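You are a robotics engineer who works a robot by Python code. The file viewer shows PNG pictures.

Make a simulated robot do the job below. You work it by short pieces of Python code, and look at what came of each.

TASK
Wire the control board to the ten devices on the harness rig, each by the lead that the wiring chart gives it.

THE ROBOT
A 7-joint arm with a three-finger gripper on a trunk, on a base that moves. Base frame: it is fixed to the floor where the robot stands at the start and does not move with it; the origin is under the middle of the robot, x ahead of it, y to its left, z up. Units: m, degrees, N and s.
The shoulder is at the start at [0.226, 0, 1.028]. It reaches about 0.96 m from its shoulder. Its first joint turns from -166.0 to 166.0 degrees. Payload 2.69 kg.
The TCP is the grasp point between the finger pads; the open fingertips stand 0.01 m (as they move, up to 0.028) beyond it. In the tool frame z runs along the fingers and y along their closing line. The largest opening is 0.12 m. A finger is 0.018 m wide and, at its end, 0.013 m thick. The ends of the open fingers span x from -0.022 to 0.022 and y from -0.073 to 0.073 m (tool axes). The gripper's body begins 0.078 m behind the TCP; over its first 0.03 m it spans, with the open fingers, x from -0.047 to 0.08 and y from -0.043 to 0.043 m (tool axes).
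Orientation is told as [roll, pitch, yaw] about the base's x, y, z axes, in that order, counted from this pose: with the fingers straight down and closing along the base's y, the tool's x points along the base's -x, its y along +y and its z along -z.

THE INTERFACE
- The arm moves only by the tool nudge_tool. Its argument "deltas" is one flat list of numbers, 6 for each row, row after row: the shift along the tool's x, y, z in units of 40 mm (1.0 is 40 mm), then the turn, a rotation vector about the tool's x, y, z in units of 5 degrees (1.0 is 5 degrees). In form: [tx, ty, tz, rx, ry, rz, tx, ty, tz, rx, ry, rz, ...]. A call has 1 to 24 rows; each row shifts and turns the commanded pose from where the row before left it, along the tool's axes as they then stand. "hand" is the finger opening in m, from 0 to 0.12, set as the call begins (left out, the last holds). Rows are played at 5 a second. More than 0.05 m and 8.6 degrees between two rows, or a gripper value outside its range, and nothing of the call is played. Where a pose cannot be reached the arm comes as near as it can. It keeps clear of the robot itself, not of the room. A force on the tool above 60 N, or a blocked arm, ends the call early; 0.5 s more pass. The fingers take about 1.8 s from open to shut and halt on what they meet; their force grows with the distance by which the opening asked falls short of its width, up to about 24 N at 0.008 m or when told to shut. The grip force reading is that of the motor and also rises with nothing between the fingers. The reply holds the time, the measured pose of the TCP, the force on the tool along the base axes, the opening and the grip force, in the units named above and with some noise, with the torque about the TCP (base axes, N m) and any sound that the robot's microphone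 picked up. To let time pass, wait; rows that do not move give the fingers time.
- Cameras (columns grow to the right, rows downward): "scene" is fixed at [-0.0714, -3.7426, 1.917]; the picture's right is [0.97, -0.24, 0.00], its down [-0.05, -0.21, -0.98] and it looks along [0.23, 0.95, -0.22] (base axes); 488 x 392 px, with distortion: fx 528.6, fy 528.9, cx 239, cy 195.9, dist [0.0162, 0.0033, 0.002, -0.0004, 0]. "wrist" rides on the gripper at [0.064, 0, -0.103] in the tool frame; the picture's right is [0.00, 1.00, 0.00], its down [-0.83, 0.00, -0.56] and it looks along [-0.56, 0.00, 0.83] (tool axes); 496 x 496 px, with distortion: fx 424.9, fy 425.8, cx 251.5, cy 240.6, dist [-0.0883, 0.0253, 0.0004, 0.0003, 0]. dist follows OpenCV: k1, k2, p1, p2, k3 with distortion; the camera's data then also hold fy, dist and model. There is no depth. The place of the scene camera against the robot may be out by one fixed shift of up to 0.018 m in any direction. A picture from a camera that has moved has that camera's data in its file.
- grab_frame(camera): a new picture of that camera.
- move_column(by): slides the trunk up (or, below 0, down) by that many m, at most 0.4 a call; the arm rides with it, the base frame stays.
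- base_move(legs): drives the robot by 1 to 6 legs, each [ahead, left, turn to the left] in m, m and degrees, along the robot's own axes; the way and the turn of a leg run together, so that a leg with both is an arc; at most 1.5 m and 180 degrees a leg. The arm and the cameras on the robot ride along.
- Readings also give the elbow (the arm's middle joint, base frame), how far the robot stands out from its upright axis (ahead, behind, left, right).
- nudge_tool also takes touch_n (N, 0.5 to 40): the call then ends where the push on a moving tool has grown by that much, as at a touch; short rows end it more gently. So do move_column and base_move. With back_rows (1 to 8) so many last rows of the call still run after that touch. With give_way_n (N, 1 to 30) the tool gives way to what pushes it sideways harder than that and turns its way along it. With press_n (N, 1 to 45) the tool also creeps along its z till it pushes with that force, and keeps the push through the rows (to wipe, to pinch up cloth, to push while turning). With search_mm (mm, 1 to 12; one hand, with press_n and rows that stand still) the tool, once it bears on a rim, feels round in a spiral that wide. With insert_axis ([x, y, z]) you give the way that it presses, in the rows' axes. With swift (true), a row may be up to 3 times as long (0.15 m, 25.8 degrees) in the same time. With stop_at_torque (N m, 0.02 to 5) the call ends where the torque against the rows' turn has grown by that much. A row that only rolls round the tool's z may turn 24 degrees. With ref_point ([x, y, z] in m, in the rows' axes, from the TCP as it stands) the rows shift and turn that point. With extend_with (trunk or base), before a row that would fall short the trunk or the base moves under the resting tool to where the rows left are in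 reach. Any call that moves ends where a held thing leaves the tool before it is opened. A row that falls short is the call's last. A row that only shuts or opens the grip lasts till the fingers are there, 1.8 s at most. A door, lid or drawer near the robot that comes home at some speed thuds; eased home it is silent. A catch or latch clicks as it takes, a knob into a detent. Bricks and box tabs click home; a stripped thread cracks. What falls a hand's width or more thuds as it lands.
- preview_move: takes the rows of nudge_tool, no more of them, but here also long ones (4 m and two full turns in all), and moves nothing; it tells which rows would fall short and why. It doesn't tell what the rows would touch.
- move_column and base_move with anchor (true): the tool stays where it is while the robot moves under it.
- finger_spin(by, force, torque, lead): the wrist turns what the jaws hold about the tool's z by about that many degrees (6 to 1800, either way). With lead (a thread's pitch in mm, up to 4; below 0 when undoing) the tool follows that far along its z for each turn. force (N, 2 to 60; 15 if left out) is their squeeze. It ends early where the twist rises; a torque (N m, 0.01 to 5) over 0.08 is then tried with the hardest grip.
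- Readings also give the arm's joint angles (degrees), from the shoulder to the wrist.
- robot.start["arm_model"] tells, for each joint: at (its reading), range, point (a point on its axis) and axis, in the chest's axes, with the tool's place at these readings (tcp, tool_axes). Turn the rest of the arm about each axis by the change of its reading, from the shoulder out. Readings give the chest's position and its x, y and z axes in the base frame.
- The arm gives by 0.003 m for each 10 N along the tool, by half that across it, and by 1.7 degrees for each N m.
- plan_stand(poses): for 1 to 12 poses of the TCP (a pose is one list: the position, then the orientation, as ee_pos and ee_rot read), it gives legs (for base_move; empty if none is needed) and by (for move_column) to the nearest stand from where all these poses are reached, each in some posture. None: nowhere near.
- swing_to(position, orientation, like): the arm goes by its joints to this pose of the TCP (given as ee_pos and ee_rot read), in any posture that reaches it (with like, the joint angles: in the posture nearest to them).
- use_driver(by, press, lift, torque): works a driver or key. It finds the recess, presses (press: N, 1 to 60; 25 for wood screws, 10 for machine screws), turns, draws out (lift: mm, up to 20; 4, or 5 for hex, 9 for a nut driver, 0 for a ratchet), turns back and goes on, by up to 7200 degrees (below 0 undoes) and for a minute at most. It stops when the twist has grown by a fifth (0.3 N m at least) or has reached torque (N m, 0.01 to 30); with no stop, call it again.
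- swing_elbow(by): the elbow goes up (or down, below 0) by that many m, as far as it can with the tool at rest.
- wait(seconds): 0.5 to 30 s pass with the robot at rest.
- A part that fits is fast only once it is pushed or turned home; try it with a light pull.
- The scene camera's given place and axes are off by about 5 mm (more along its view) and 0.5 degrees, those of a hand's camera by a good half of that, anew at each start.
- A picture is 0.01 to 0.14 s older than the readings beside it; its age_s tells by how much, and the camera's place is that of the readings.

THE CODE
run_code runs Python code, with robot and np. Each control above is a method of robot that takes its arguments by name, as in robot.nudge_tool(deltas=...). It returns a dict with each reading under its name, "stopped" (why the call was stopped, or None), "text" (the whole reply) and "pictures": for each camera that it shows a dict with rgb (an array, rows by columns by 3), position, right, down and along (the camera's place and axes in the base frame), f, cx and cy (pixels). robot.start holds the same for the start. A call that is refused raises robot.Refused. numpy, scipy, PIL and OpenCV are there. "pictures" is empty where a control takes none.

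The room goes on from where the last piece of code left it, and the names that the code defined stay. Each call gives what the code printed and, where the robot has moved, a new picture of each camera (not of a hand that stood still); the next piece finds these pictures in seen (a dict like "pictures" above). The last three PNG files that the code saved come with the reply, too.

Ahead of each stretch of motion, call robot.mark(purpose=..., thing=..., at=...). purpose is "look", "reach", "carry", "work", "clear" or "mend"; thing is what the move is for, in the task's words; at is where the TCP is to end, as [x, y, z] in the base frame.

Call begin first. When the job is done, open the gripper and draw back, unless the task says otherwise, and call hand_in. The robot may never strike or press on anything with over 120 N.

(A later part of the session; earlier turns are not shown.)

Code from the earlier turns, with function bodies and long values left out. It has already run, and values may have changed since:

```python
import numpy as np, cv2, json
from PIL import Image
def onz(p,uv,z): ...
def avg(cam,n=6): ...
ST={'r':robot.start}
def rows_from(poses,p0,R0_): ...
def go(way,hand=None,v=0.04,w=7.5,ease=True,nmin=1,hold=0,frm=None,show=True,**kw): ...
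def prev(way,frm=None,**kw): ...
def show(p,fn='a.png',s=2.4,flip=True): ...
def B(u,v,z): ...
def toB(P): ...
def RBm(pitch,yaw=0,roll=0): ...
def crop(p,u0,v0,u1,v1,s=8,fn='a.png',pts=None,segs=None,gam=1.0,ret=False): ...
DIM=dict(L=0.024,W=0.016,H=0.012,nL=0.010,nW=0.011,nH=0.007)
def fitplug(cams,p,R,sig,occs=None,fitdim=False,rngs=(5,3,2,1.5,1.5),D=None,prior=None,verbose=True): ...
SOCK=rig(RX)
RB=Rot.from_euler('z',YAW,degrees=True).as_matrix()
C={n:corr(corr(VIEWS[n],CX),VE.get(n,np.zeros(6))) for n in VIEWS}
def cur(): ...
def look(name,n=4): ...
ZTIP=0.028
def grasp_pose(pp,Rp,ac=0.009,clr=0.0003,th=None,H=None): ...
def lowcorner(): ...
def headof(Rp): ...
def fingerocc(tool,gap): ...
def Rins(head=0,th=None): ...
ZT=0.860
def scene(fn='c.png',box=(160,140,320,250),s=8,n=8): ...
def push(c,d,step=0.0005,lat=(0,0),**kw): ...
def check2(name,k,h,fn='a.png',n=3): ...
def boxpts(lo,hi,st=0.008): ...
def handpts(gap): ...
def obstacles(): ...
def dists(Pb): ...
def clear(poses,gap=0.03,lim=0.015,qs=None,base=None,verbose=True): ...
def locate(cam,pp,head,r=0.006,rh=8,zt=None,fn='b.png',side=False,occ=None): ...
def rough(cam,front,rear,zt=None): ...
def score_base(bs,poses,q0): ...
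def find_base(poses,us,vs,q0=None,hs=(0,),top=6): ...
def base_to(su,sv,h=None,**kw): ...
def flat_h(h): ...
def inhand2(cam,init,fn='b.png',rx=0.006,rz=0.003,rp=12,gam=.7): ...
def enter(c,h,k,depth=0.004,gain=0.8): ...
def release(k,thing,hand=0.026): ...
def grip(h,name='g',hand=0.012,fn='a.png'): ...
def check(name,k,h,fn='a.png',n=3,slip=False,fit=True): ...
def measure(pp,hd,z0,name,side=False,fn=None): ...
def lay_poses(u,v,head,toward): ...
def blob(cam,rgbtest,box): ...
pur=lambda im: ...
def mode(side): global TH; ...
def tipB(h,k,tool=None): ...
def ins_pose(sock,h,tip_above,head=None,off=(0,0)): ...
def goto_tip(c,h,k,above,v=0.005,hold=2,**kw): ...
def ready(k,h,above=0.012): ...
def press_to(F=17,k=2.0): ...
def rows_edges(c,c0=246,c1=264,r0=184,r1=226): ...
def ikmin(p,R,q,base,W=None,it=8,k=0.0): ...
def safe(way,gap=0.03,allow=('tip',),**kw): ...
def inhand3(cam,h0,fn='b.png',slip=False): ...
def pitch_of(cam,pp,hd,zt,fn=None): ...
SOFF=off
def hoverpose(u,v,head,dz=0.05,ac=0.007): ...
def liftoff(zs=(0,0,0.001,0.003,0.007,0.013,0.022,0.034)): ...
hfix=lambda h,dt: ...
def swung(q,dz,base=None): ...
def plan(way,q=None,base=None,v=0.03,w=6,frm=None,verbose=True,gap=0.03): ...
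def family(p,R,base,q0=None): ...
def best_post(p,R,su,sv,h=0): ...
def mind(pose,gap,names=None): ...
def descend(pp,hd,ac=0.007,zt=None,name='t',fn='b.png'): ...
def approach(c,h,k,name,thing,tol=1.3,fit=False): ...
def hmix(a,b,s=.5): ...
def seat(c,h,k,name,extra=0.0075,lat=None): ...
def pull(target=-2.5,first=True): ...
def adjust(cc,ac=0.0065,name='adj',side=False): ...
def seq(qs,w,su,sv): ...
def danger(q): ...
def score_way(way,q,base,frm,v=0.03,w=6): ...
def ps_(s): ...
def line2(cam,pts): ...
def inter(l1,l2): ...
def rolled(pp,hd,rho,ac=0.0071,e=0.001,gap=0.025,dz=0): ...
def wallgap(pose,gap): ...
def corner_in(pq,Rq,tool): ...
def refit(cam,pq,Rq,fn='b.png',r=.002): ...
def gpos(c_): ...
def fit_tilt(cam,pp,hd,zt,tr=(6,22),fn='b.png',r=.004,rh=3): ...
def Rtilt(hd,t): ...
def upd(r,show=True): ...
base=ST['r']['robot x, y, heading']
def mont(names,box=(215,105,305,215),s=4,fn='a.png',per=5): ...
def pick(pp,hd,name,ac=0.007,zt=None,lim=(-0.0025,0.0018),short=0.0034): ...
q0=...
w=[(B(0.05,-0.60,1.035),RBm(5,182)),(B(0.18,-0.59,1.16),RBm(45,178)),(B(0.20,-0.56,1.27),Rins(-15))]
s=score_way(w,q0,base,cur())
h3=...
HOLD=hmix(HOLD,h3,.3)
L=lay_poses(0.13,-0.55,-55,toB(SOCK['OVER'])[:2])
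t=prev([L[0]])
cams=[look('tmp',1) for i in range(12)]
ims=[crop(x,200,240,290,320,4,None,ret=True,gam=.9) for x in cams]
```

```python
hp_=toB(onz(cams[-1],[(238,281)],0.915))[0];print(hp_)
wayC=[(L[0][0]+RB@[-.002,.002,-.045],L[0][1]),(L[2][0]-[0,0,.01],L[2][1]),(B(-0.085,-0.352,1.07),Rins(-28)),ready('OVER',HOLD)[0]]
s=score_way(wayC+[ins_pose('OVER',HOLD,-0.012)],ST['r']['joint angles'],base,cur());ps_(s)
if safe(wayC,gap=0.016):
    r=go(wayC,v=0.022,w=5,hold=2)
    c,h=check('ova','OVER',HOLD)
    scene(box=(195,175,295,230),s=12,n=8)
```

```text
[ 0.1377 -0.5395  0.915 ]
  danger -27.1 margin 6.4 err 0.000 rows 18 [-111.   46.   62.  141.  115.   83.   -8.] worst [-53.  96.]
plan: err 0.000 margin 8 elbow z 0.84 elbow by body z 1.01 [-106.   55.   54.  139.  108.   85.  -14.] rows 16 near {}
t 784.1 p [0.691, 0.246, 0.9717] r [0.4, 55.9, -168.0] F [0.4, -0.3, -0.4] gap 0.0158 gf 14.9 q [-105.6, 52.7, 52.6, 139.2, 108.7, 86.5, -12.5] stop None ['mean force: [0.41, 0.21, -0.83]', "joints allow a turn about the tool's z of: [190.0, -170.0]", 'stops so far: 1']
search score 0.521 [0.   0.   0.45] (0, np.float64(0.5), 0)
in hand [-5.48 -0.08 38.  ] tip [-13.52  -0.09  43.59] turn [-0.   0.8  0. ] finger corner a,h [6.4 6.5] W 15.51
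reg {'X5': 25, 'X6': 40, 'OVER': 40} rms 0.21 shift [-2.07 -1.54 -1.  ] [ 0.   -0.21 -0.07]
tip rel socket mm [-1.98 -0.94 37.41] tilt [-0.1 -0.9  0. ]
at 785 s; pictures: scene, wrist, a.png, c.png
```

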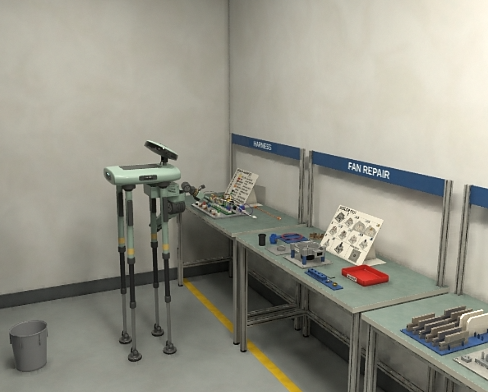

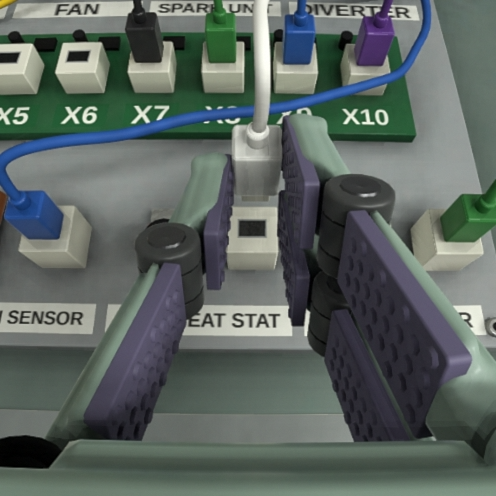

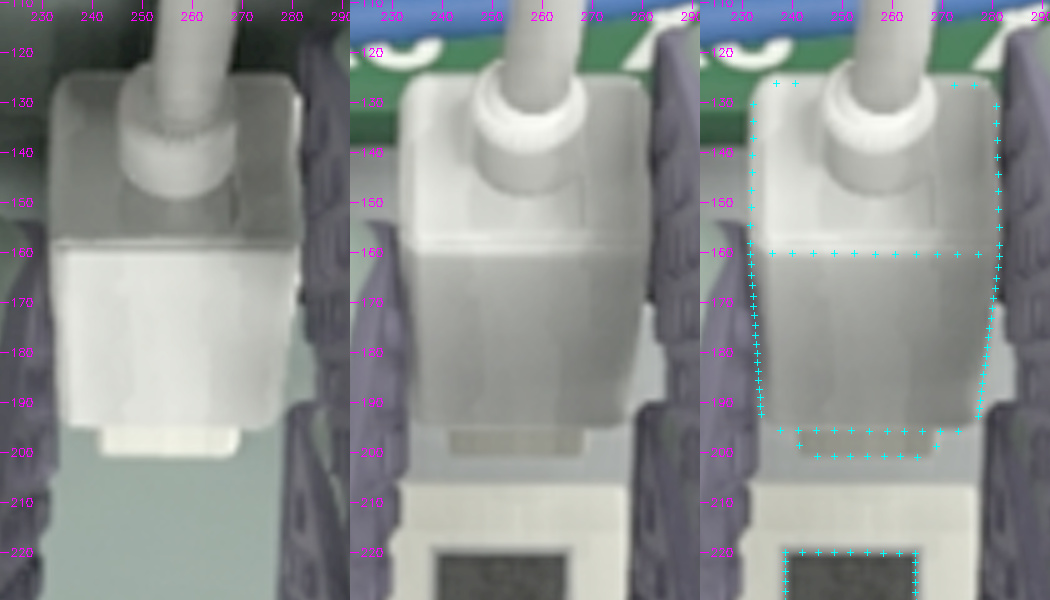

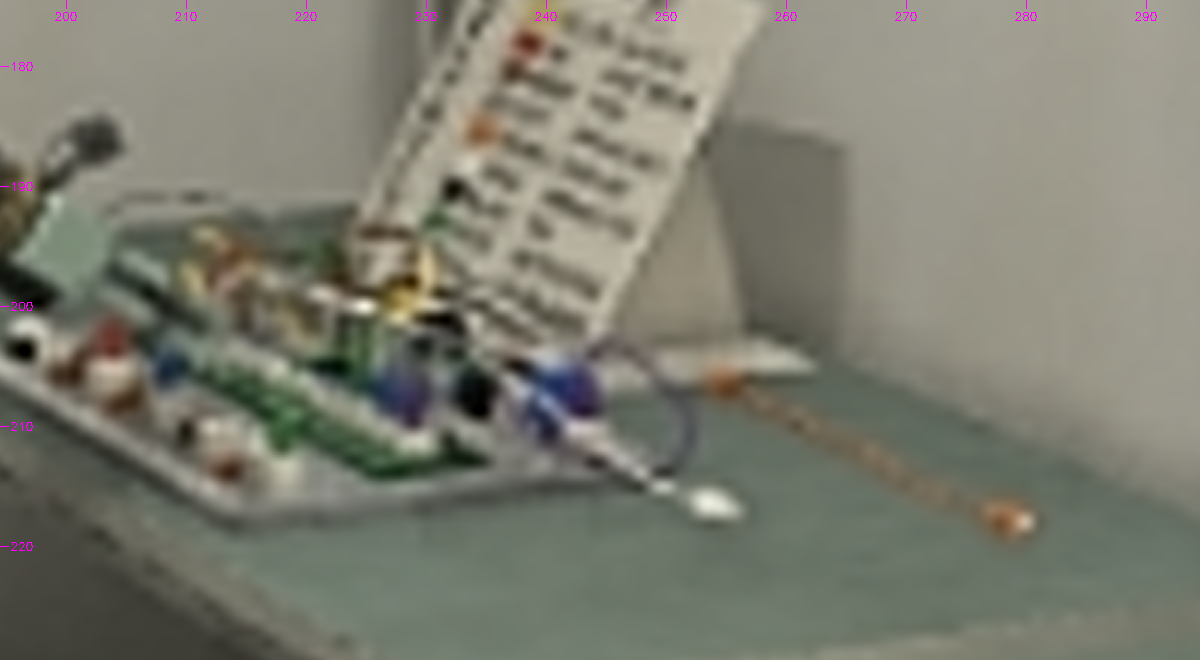

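```python
h=hmix(HOLD,h,.4)
goto_tip(c,h,'OVER',0.010,v=0.012,hold=2)
c,h=check('ovb','OVER',h,fit=False)
c,h=approach(c,h,'OVER','ovc','white lead into OVERHEAT STAT')
```

```text
t 786.3 p [0.6934, 0.248, 0.947] r [-0.1, 55.2, -168.7] F [0.0, 0.6, -0.3] gap 0.0158 gf 14.7 q [-107.3, 49.3, 56.3, 139.6, 111.7, 86.2, -9.6] stop None ['mean force: [-0.16, 0.32, -0.67]', "joints allow a turn about the tool's z of: [190.0, -170.0]", 'stops so far: 1']
reg {'X6': 40, 'OVER': 27} rms 0.18 shift [-2.58 -1.   -2.47] [ 0.15 -0.24  0.01]
tip rel socket mm [ 0.32  0.55 10.37] tilt [ 0.3  0.  -0. ]
t 787.2 p [0.6914, 0.249, 0.941] r [-0.2, 55.2, -168.7] F [-0.6, 0.0, -0.4] gap 0.0158 gf 14.8 q [-108.2, 48.1, 57.3, 139.9, 112.4, 86.1, -8.7] stop None ['mean force: [-0.27, 0.13, -0.1]', "joints allow a turn about the tool's z of: [190.0, -170.0]", 'stops so far: 1']
reg {'X6': 26, 'OVER': 16} rms 0.17 shift [-1.83 -0.97  0.14] [ 0.02 -0.03  0.07]
tip rel socket mm [-1.56  0.5   5.19] tilt [ 0.1  0.3 -0.2]
t 789.6 p [0.6925, 0.2472, 0.9355] r [-0.2, 55.1, -168.7] F [-2.1, 0.6, -0.5] gap 0.0158 gf 14.4 q [-108.4, 47.4, 58.1, 140.0, 113.3, 86.0, -8.4] stop stopped in row 9: the force on the tool changed by as much as was asked; the commanded pose now lies on the row's line, as far along as the tool got ["joints allow a turn about the tool's z of: [180.0, -170.0]", 'stops so far: 1', "stopped in row 9: the force on the tool changed by as much as was asked; the commanded pose now lies on the row's line, as far along as the tool got"]
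reg {'X6': 13, 'OVER': 2} rms 0.11 shift [-1.26 -0.95 -1.09] [-0.09  0.05 -0.07]
tip rel socket mm [ 0.22 -0.29 -0.22] tilt [ 0.   0.4 -0. ]
at 790 s; pictures: scene, wrist, b.png, a.png
```

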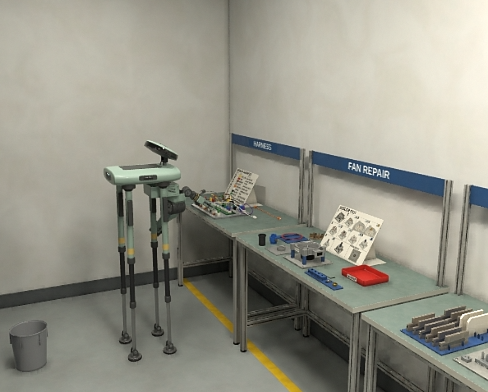

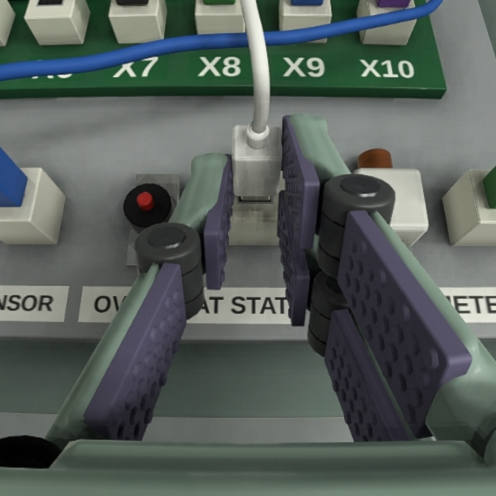

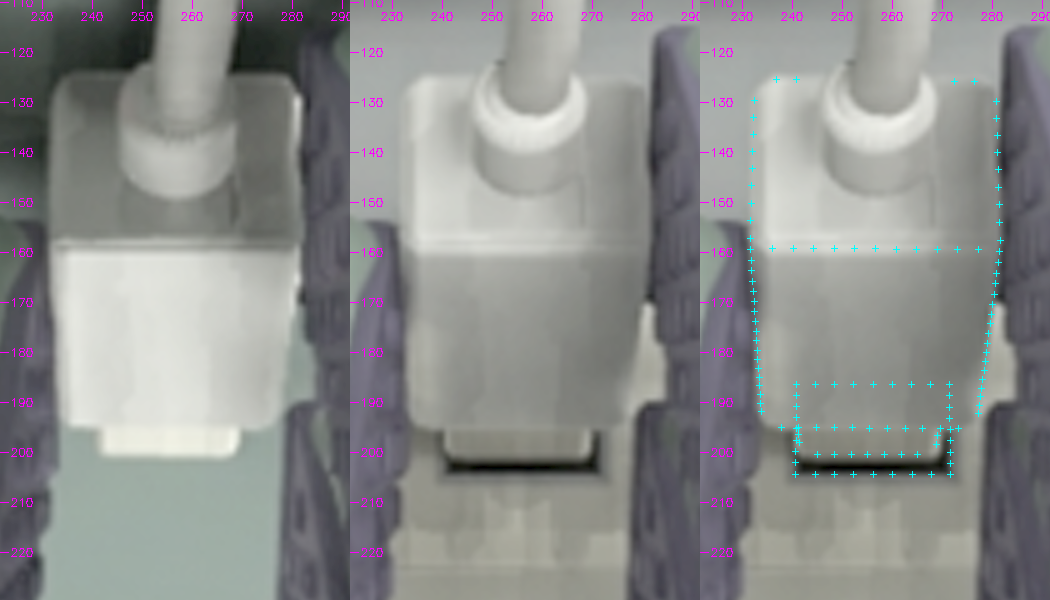

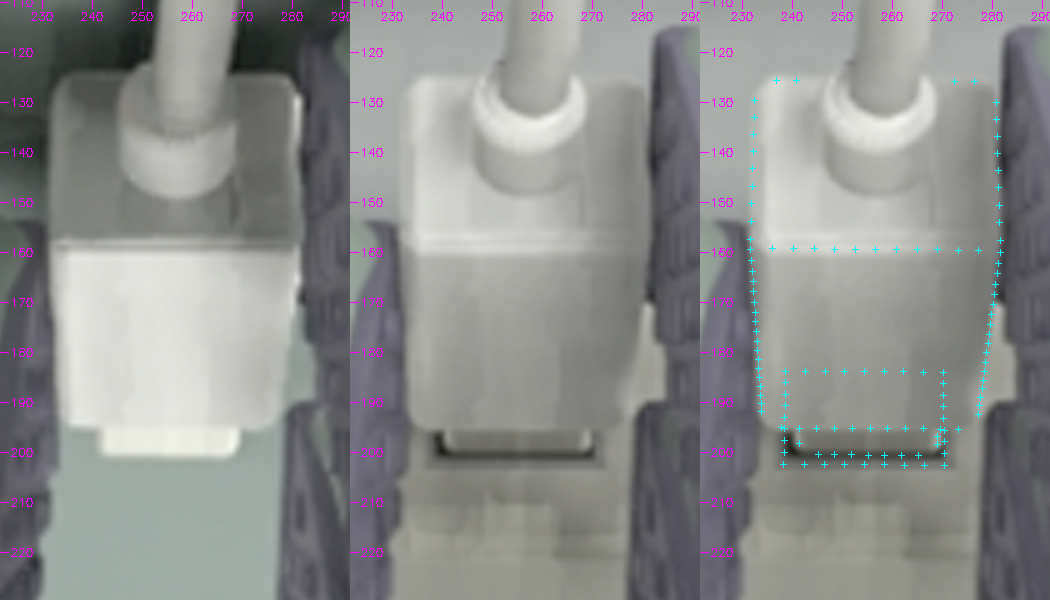

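```python
c,ok=seat(c,h,'OVER','ovs',lat=(-0.0002,0.0002))
scene(box=(225,195,275,225),s=22,n=12)
```

```text
t 793.2 p [0.6923, 0.2475, 0.9259] r [-0.1, 56.5, -168.3] F [-1.1, 0.6, 15.1] gap 0.0158 gf 15.2 q [-110.4, 44.3, 60.1, 140.7, 115.2, 84.8, -6.2] stop None ["joints allow a turn about the tool's z of: [150.0, -180.0]", 'heard: snap', 'stops so far: 1']
sank 9.7 mm
 up 7.3 mm -> -0.4 N []
 up 1.4 mm -> -2.6 N []
pull: rose 1.2 mm holds True
snapped True holds True
at 795 s; pictures: scene, wrist, a.png, c.png
```

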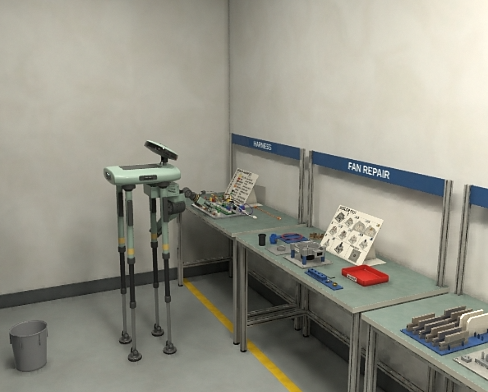

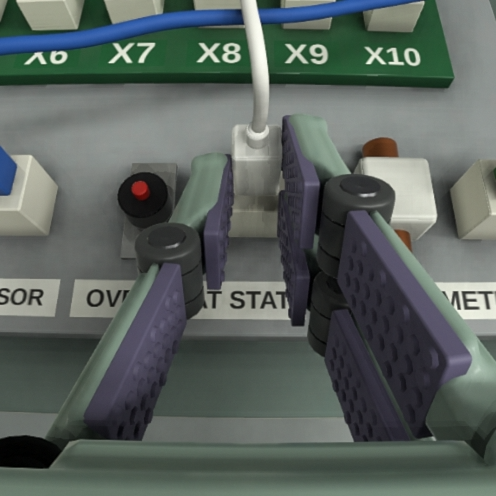

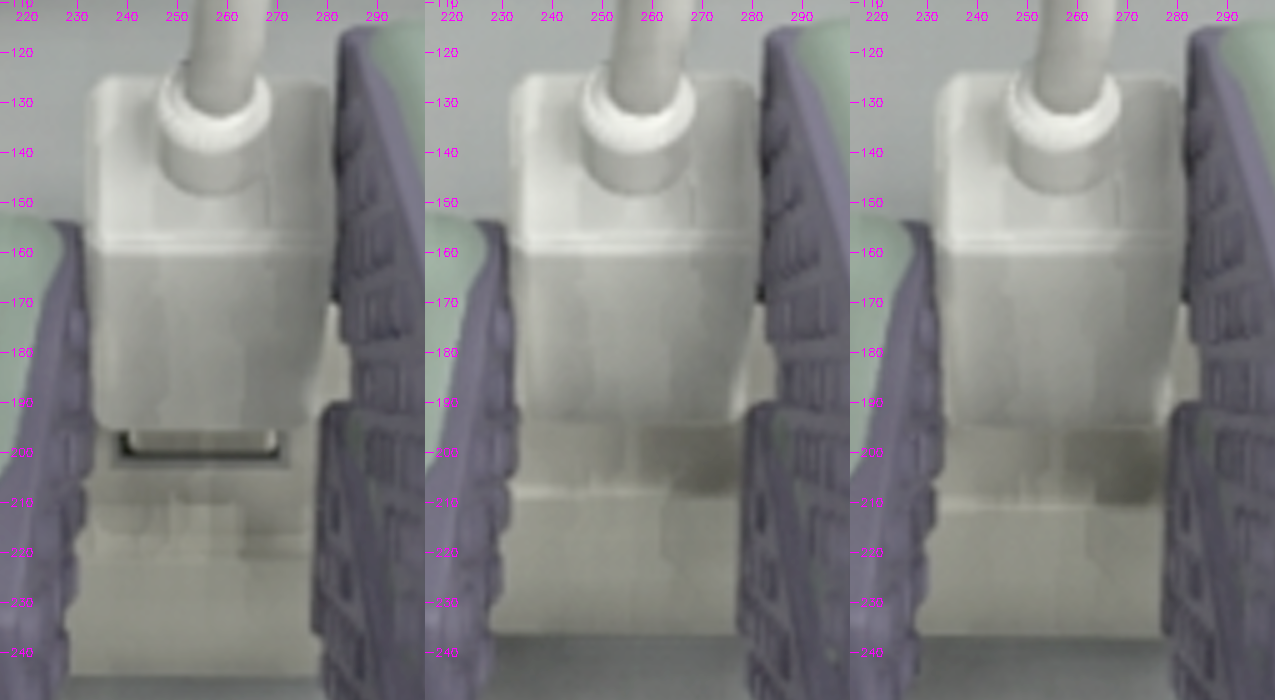

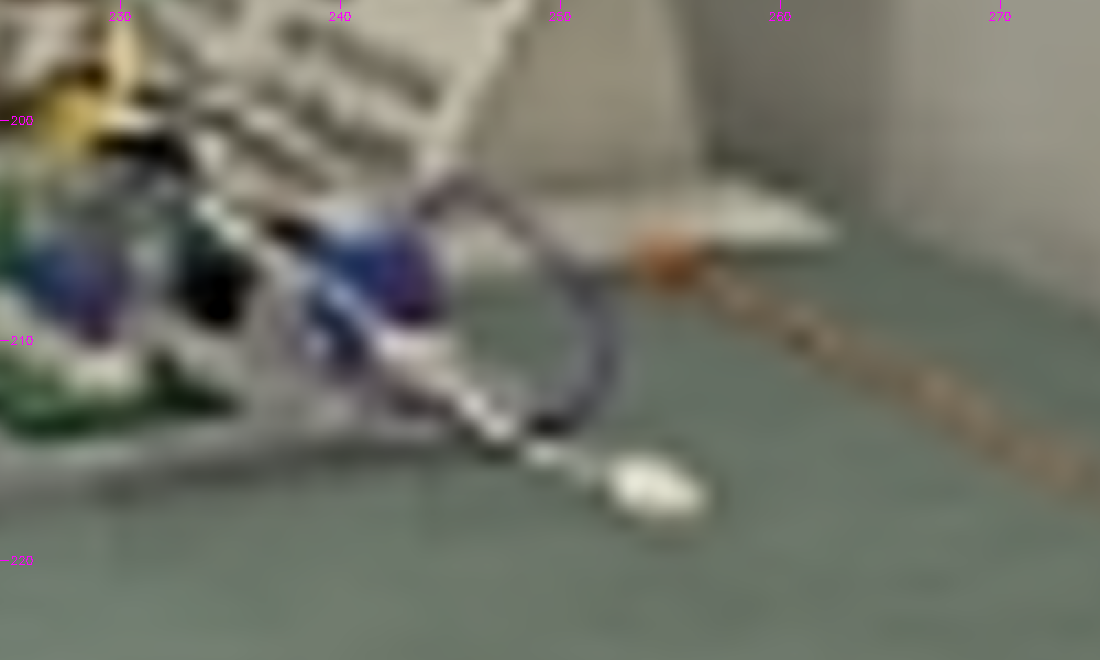

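```python
r=press_to(8);a=look('ovs2',3)
Image.fromarray(np.hstack([crop(x,215,170,300,250,6,None,ret=True,gam=.9) for x in (C['ovs'],C['ovsp'],a)])).save('a.png')
```

```text
down 5.2 mm -> 9.2 N, sank 0.4 mm []
at 796 s; pictures: scene, wrist, a.png
```

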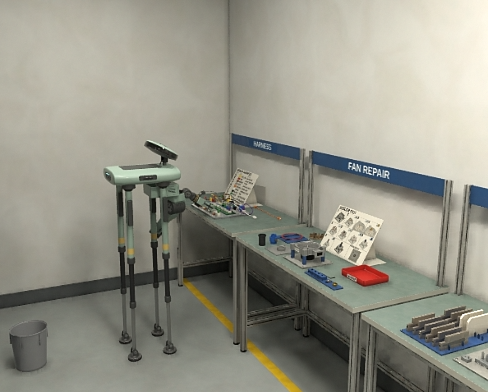

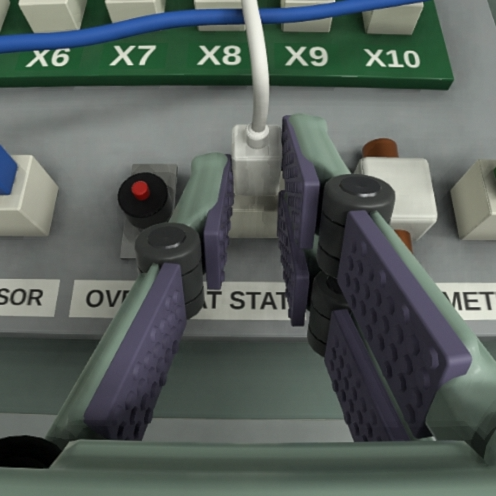

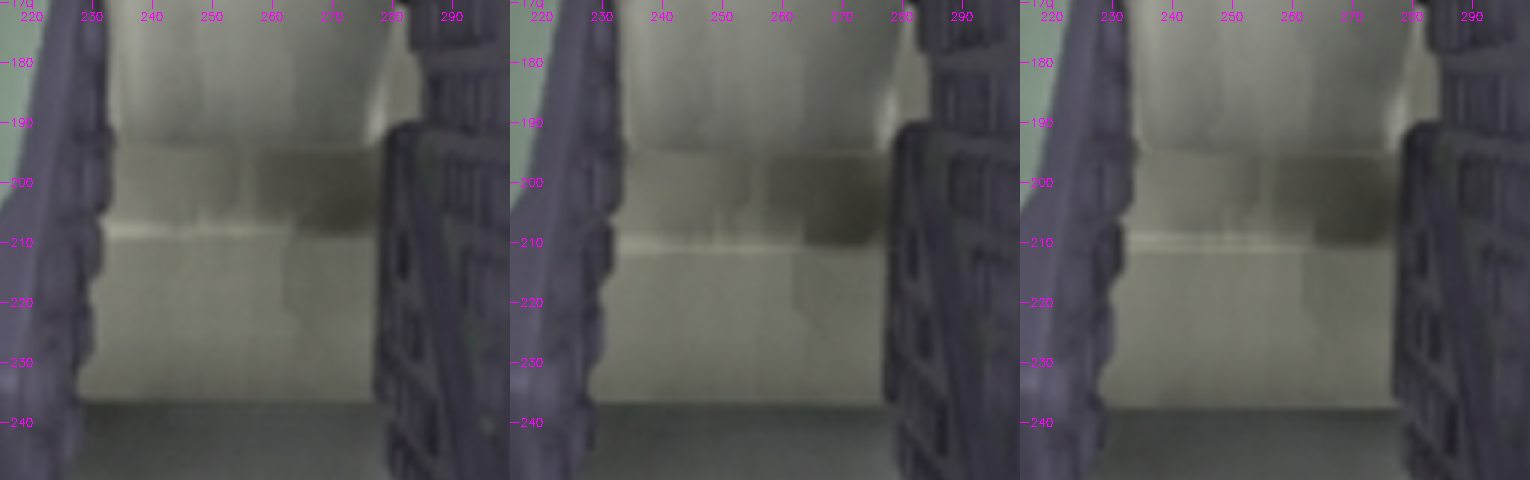

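```python
p,R=cur();upd(robot.nudge_tool(deltas=rows_from([(p+[0,0,.002],R),(p+[0,0,.0042],R)],p,R)),False)
p,R=cur();back=(p-R[:,2]*0.028+np.array([0,0,0.035]),R)
release('OVER','white lead at OVERHEAT STAT',hand=0.023)
sc=avg('scene',2);e=toB(onz(sc,[(255.2,216.9)],0.867))[0][:2]+SOFF;print(e)
TH=33;hv=hoverpose(e[0],e[1],-43,0.06);q0=ST['r']['joint angles']
for w in ([back,(B(-0.12,-0.33,1.06),RBm(48,185)),(B(0.02,-0.45,1.09),RBm(15,245)),(B(e[0]-0.04,e[1]+0.04,1.0),RBm(-15,305)),hv],
          [back,(B(-0.11,-0.32,1.06),RBm(48,182)),(B(0.10,-0.42,1.08),RBm(20,215)),(B(0.13,-0.49,1.04),RBm(-5,270)),(B(e[0]-0.04,e[1]+0.04,0.99),RBm(-20,308)),hv]):
    ps_(score_way(w,q0,base,cur()));print(prev(w)[:200])
for su,sv in [(-0.51,-0.56),(-0.47,-0.66),(-0.52,-0.68),(-0.56,-0.62)]:
    b=best_post(*hoverpose(e[0],e[1],-43,0),su,sv);print(su,sv,b[0],b[1])
```

```text
t 798.0 p [0.6929, 0.2481, 0.9273] r [0.2, 54.7, -168.1] F [-0.3, -0.7, -1.1] gap 0.0233 gf 0.0 q [-109.0, 46.2, 59.2, 140.1, 114.2, 86.0, -7.7] stop None ['mean force: [-0.82, 0.19, -0.44]', "joints allow a turn about the tool's z of: [170.0, -180.0]", 'stops so far: 1']
[ 0.1458 -0.5509]
  danger -12.8 margin 0.1 err 0.000 rows 32 [ -53.   87.   68.   87.   89.   79. -170.] worst [-52. 111.]
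every row is in reach
  danger -20.8 margin 0.0 err 0.000 rows 34 [ -49.   79.   58.   87.   98.   88. -170.] worst [-34. 103.]
every row is in reach
-0.51 -0.56 10.701201578832155 [ -55.2571  113.2988  104.6262   89.9066   55.0616   44.9558 -160.2145]
-0.47 -0.66 18.193993632242353 [ -69.175   104.0895   94.2199   91.9664   62.0609   55.0554 -153.806 ]
-0.52 -0.68 22.71818247033849 [ -62.0155   97.6978   89.7056   77.8254   66.3701   62.8017 -149.2818]
-0.56 -0.62 20.264563190139 [ -52.5738  101.5838   95.6884   72.5809   62.2888   58.2947 -151.7354]
at 798 s; pictures: scene, wrist
```

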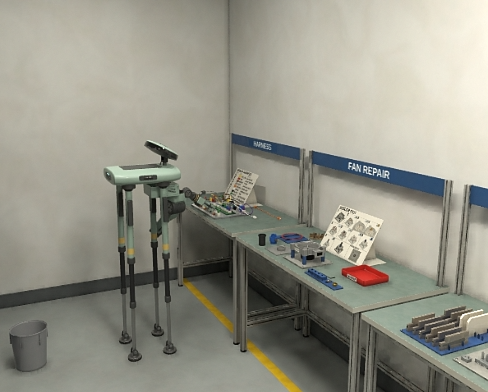

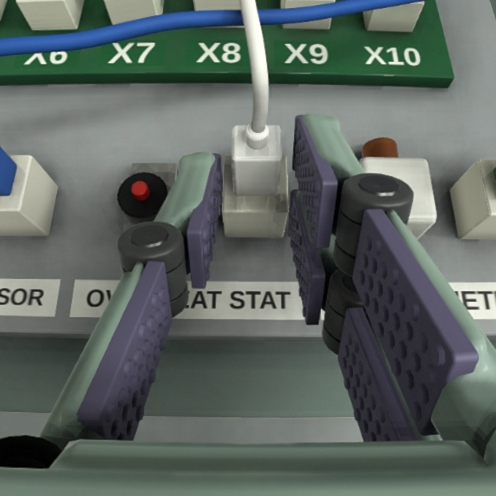

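```python
robot.mark(purpose='reach',thing='free end of white lead',at=list(hoverpose(e[0],e[1],-43,0)[0]))
w=[back,(B(-0.12,-0.33,1.06),RBm(48,185)),(B(0.02,-0.45,1.09),RBm(15,245)),(B(e[0]-0.025,e[1]+0.025,0.97),RBm(-19,308))]
s=score_way(w,q0,base,cur());ps_(s)
if safe(w,gap=0.023):
    r=go(w,v=0.032,w=7,hold=1)
    cam=look('wh2a',3);show(cam,flip=False)
```

```text
danger -13.0 margin 0.0 err 0.000 rows 30 [ -46.   94.   69.   75.   85.   93. -159.] worst [-53. 110.]
plan: err 0.000 margin 0 elbow z 0.80 elbow by body z 1.09 [ -46.   94.   69.   75.   85.   93. -159.] rows 30 near {('plug OVER', 'tip'): (2.7, 0)}
t 801.3 p [0.8545, 0.1514, 1.0873] r [2.2, 18.9, -109.0] F [0.0, -0.7, -0.1] gap 0.0233 gf 0.0 q [-59.5, 112.4, 67.9, 92.7, 85.3, 109.7, -94.4] stop None ["joints allow a turn about the tool's z of: [260.0, -80.0]", 'stops so far: 1']
t 804.1 p [0.9885, 0.0874, 0.9721] r [0.6, -19.6, -40.6] F [-0.1, 0.1, -0.1] gap 0.0233 gf 0.0 q [-47.7, 97.6, 74.1, 76.0, 79.6, 88.8, -159.1] stop None ["joints allow a turn about the tool's z of: [330.0, -10.0]", 'stops so far: 1']
at 804 s; pictures: scene, wrist, a.png
```

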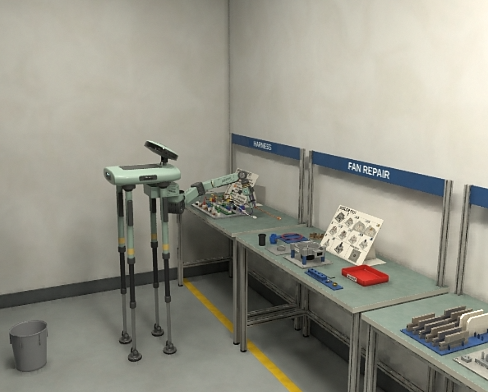

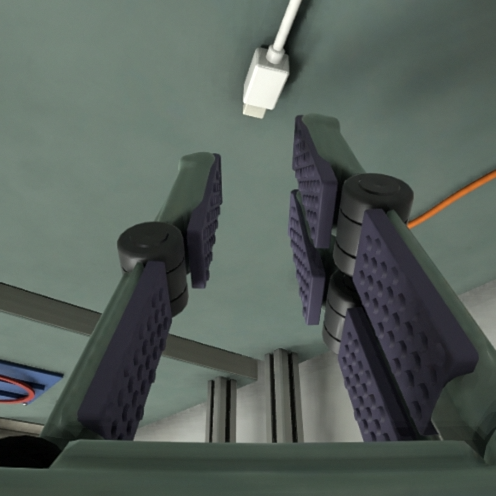

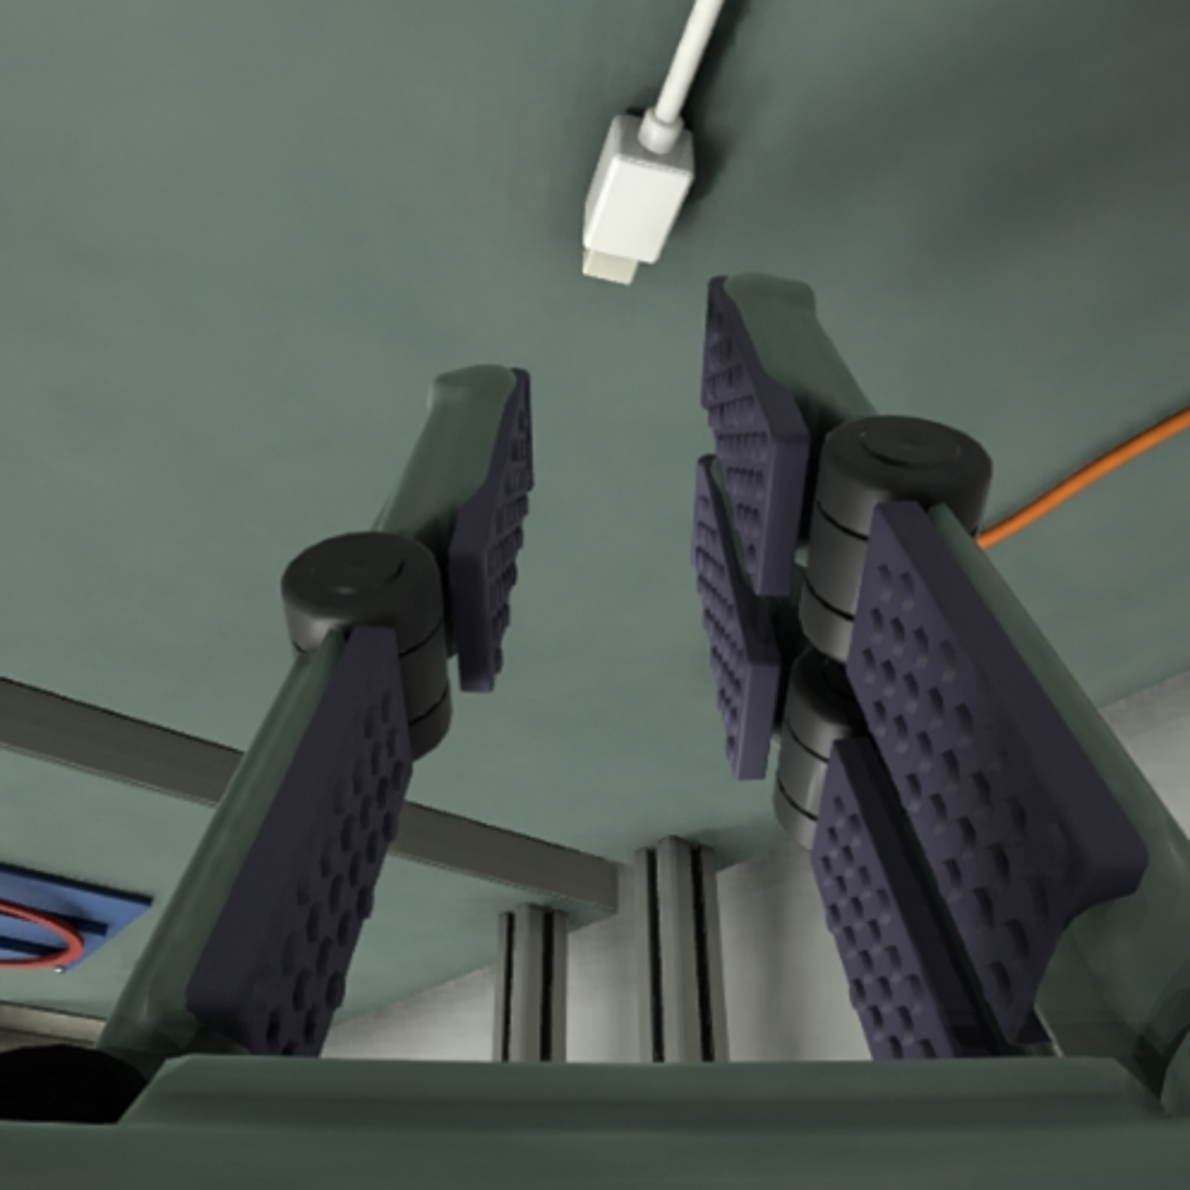

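```python
pp,hd=rough(cam,(259,106),(273,68));print(toB(pp),hd)
pq,Rq,tu=fit_tilt(cam,pp,hd,ZT,tr=(0,15),r=.005,rh=4.5);hd=headof(Rq)
```

```text
[ 0.1454 -0.5515  0.871 ] -68.00112880454002
search score 0.667 [-2.2 -1.2  0. ] (0, np.float64(6.0), np.float64(0.0))
fit n 145 rms 0.25 d [-0.14 -0.03  0.35] [-1.2  1.   0.4] sd [0.13 0.06 0.15] [0.6 0.5 0.3] {}
at [ 0.1437 -0.5504  0.8667] heading -67.6 tail up 7.0 roll -1.2
at 804 s; pictures: b.png
```

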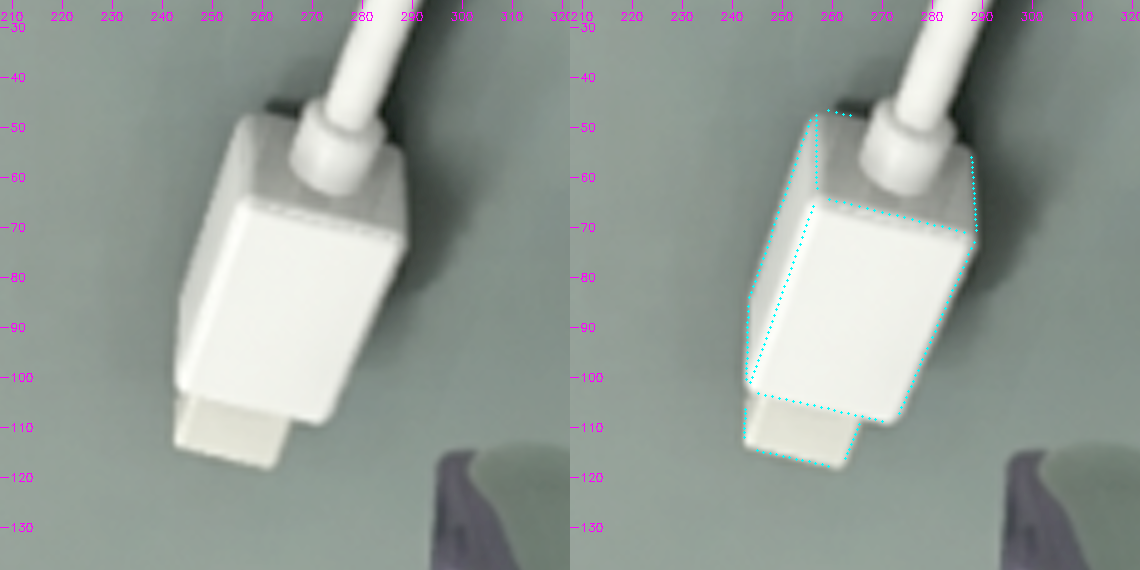

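```python
for th in (32,34,36,38):
    TH=th;G,Rt=grasp_pose(pq,Rtilt(hd,tu),ac=0.0068,clr=0);print(th,toB(G+Rt@[.022,0,ZTIP]),mind((G,Rt),0.03))
TH=33;G,Rt=grasp_pose(pq,Rtilt(hd,tu),ac=0.0068,clr=-0.0005);hv=(G+[0,0,0.024],Rt)
robot.mark(purpose='reach',thing='free end of white lead',at=list(G))
if safe([hv,(G,Rt)]):
    go([hv],hand=0.03,v=0.022,w=5,hold=1)
    cam=look('wh2b',3);pq,Rq,tu=fit_tilt(cam,pq,hd,ZT,tr=(3,10.5));hd=headof(Rq)
```

```text
32 [ 0.1327 -0.5237  0.8636] {'plug DIV': ('camera', 16.7)}
34 [ 0.1328 -0.524   0.8636] {'plug DIV': ('camera', 12.8)}
36 [ 0.1329 -0.5242  0.8635] {'plug DIV': ('camera', 9.0)}
38 [ 0.133  -0.5244  0.8635] {'plug DIV': ('camera', 5.1)}
plan: err 0.000 margin 16 elbow z 1.03 elbow by body z 0.00 [ -46.   88.   75.   71.   79.   85. -138.] rows 5 near {('bench', 'tip'): (3.1, 4)}
t 805.5 p [1.0035, 0.0834, 0.9209] r [0.1, -25.7, -56.5] F [0.1, 0.4, -0.3] gap 0.0303 gf 0.1 q [-46.1, 89.9, 73.0, 71.0, 78.5, 86.9, -138.4] stop None ["joints allow a turn about the tool's z of: [310.0, -30.0]", 'stops so far: 1']
search score 0.565 [-0.8  0.8  0. ] (0, np.float64(7.5), np.float64(0.0))
fit n 110 rms 0.34 d [ 0.01 -0.13  0.1 ] [ 1.6 -0.6  0.8] sd [0.19 0.06 0.13] [0.7 0.3 0.3] {}
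at [ 0.1445 -0.5501  0.8667] heading -66.8 tail up 6.8 roll 1.7
at 805 s; pictures: scene, wrist, b.png
```

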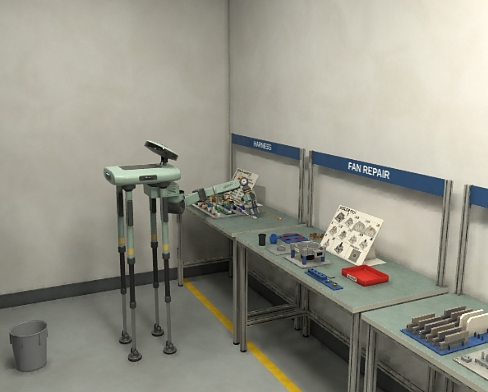

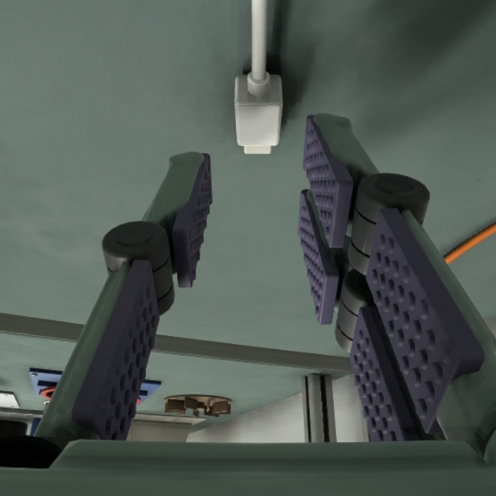

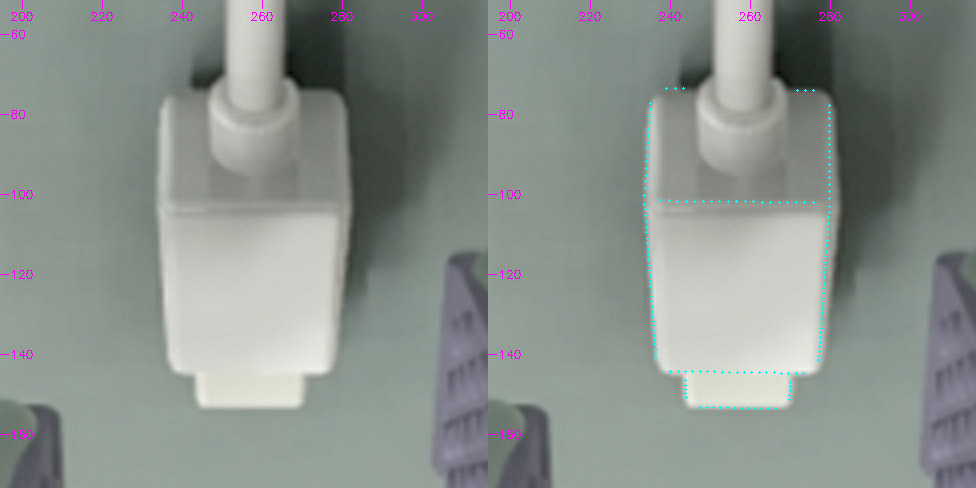

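```python
G,Rt=grasp_pose(pq,Rtilt(hd,tu),ac=0.0068,clr=-0.0008)
r=go([(G,Rt)],v=0.006,w=3,hold=2,touch_n=3)
cam=look('wh2c',4);pq,Rq,tu=fit_tilt(cam,pq,hd,ZT,tr=(3,10.5),rh=1.5);cc=corner_in(pq,Rq,cam['tool']);print('corner a,lat,h',cc*1e3,lowcorner())
occ=fingerocc(cam['tool'],cam['gap']);a,b,DD=fitplug([cam],pq,Rq,[.004,.004,.004,.05,.05,.05],occs=[occ],rngs=(1.5,1.2,1.2));print('free fit',toB(a),corner_in(a,b,cam['tool'])*1e3)
Image.fromarray(np.hstack([crop(x,215,105,295,210,7,None,ret=True,gam=.9) for x in (C['wha'],cam)])).save('a.png')
```

```text
t 807.2 p [1.002, 0.0874, 0.8968] r [-0.2, -26.1, -55.2] F [-0.2, 0.4, -0.1] gap 0.0303 gf 0.1 q [-47.2, 87.9, 74.2, 72.4, 79.5, 85.0, -138.9] stop None ['mean force: [-0.18, -0.2, 0.34]', "joints allow a turn about the tool's z of: [310.0, -30.0]", 'stops so far: 1']
search score 0.606 [0.4 1.2 0. ] (0, np.float64(7.5), np.float64(0.0))
fit n 108 rms 0.29 d [ 0.16 -0.35 -0.07] [ 0.  -0.3 -0.2] sd [0.22 0.06 0.12] [0.6 0.3 0.2] {}
at [ 0.1458 -0.5511  0.8665] heading -67.0 tail up 7.2 roll 0.0
corner a,lat,h [4.8158 0.4331 6.2635] [ 0.148  -0.5168  0.8628]
fit n 108 rms 0.27 d [ 1.11 -0.01 -0.66] [ 0.2 -0.2  0.1] sd [0.53 0.05 0.31] [0.6 0.3 0.3] {}
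free fit [ 0.1462 -0.5521  0.8657] [3.7099 0.4507 6.9403]
at 807 s; pictures: scene, wrist, b.png, a.png
```

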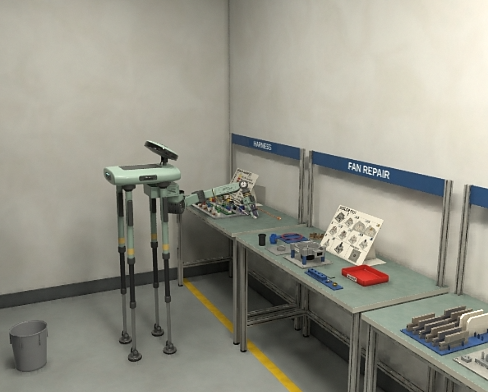

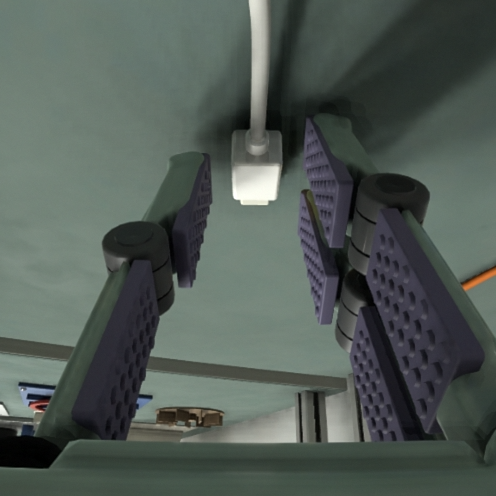

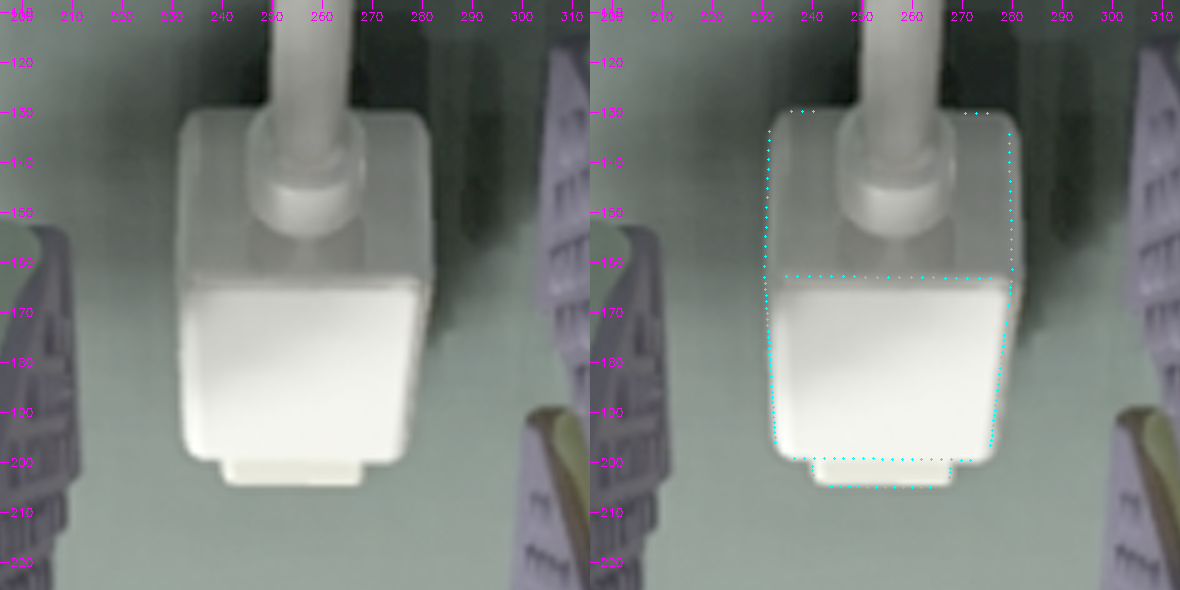

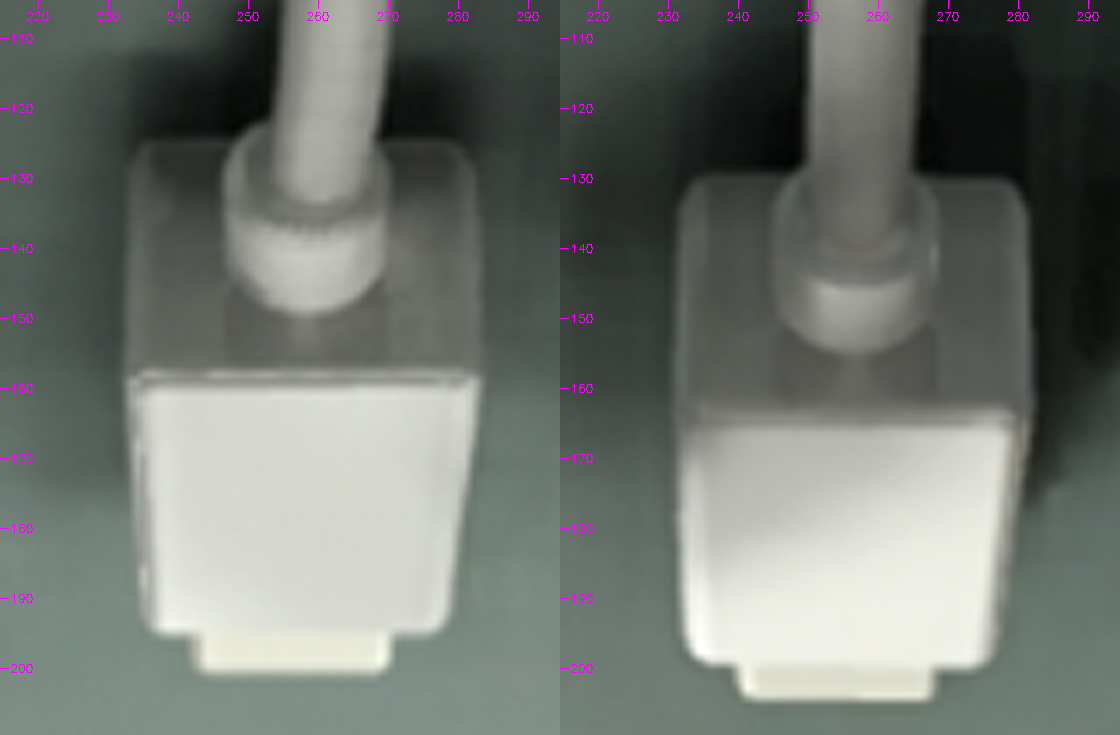

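```python
p,R=cam['tool'];pm=pq+(pq-a)*0.3;h=flat_h((R.T@(pm-p),R.T@Rtilt(hd,tu)))
HOLD=grip(h,'wh2g',hand=0.0105)
robot.mark(purpose='carry',thing='white lead to X6',at=list(ins_pose('X6',HOLD,0.012)[0]))
liftoff();h2=inhand3(look('wh2l',3),HOLD);HOLD=hmix(HOLD,h2,.5);TH=34
print(mind(ins_pose('X6',HOLD,-DIM['nL']),0.016))
q0=ST['r']['joint angles'];rd=ready('X6',HOLD)[0]
for w in ([(B(0.11,-0.49,1.05),RBm(5,265)),(B(0.04,-0.35,1.11),RBm(42,205)),(B(-0.02,-0.23,1.06),RBm(55,182)),rd],
          [(B(0.12,-0.48,1.05),RBm(10,255)),(B(0.06,-0.33,1.10),RBm(48,195)),(B(-0.015,-0.225,1.05),RBm(56,180)),rd]):
    ps_(score_way(w+[ins_pose('X6',HOLD,-0.012)],q0,base,cur()));print(prev(w)[:150])
```

```text
t 808.3 p [1.002, 0.0874, 0.8968] r [-0.2, -26.1, -55.2] F [-0.3, 0.1, -0.2] gap 0.0158 gf 15.3 q [-47.2, 87.9, 74.2, 72.4, 79.5, 85.0, -138.9] stop None ['mean force: [0.27, 0.07, 0.17]', "joints allow a turn about the tool's z of: [310.0, -30.0]", 'stops so far: 1']
search score 0.546 [ 0.  0. -0.] (0, np.float64(0.0), 0)
in hand [-6.98 -0.03 37.94] tip [-15.14  -0.03  43.36] turn [ 0.   0.6 -0. ] finger corner a,h [5.2 6. ] W 15.77
t 810.5 p [1.0006, 0.0857, 0.9311] r [-0.3, -26.1, -55.2] F [-0.1, -1.0, 0.0] gap 0.0158 gf 14.7 q [-46.5, 90.8, 72.5, 70.9, 77.6, 87.3, -139.5] stop None ["joints allow a turn about the tool's z of: [310.0, -30.0]", 'stops so far: 1']
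search score 0.496 [ 0.  0. -0.] (0, np.float64(0.0), 0)
in hand [-6.98 -0.03 37.89] tip [-15.07  -0.03  43.43] turn [-0.   1.4  0.1] finger corner a,h [5.2 5.7] W 15.59
{'socket X5': ('tip', 9.8), 'socket X6': ('tip', 0.6), 'socket X7': ('tip', 9.0), 'plug X7': ('tip', 13.0), 'plug RET': ('back', 10.9)}
  danger -3.8 margin 4.4 err 0.000 rows 30 [-104.   72.   73.  113.  106.   56.   -5.] worst [-70. 111.]
every row is in reach
  danger -5.9 margin 5.8 err 0.000 rows 31 [-105.   74.   75.  113.  105.   54.   -6.] worst [-72. 109.]
every row is in reach
at 811 s; pictures: scene, wrist, a.png, b.png
```

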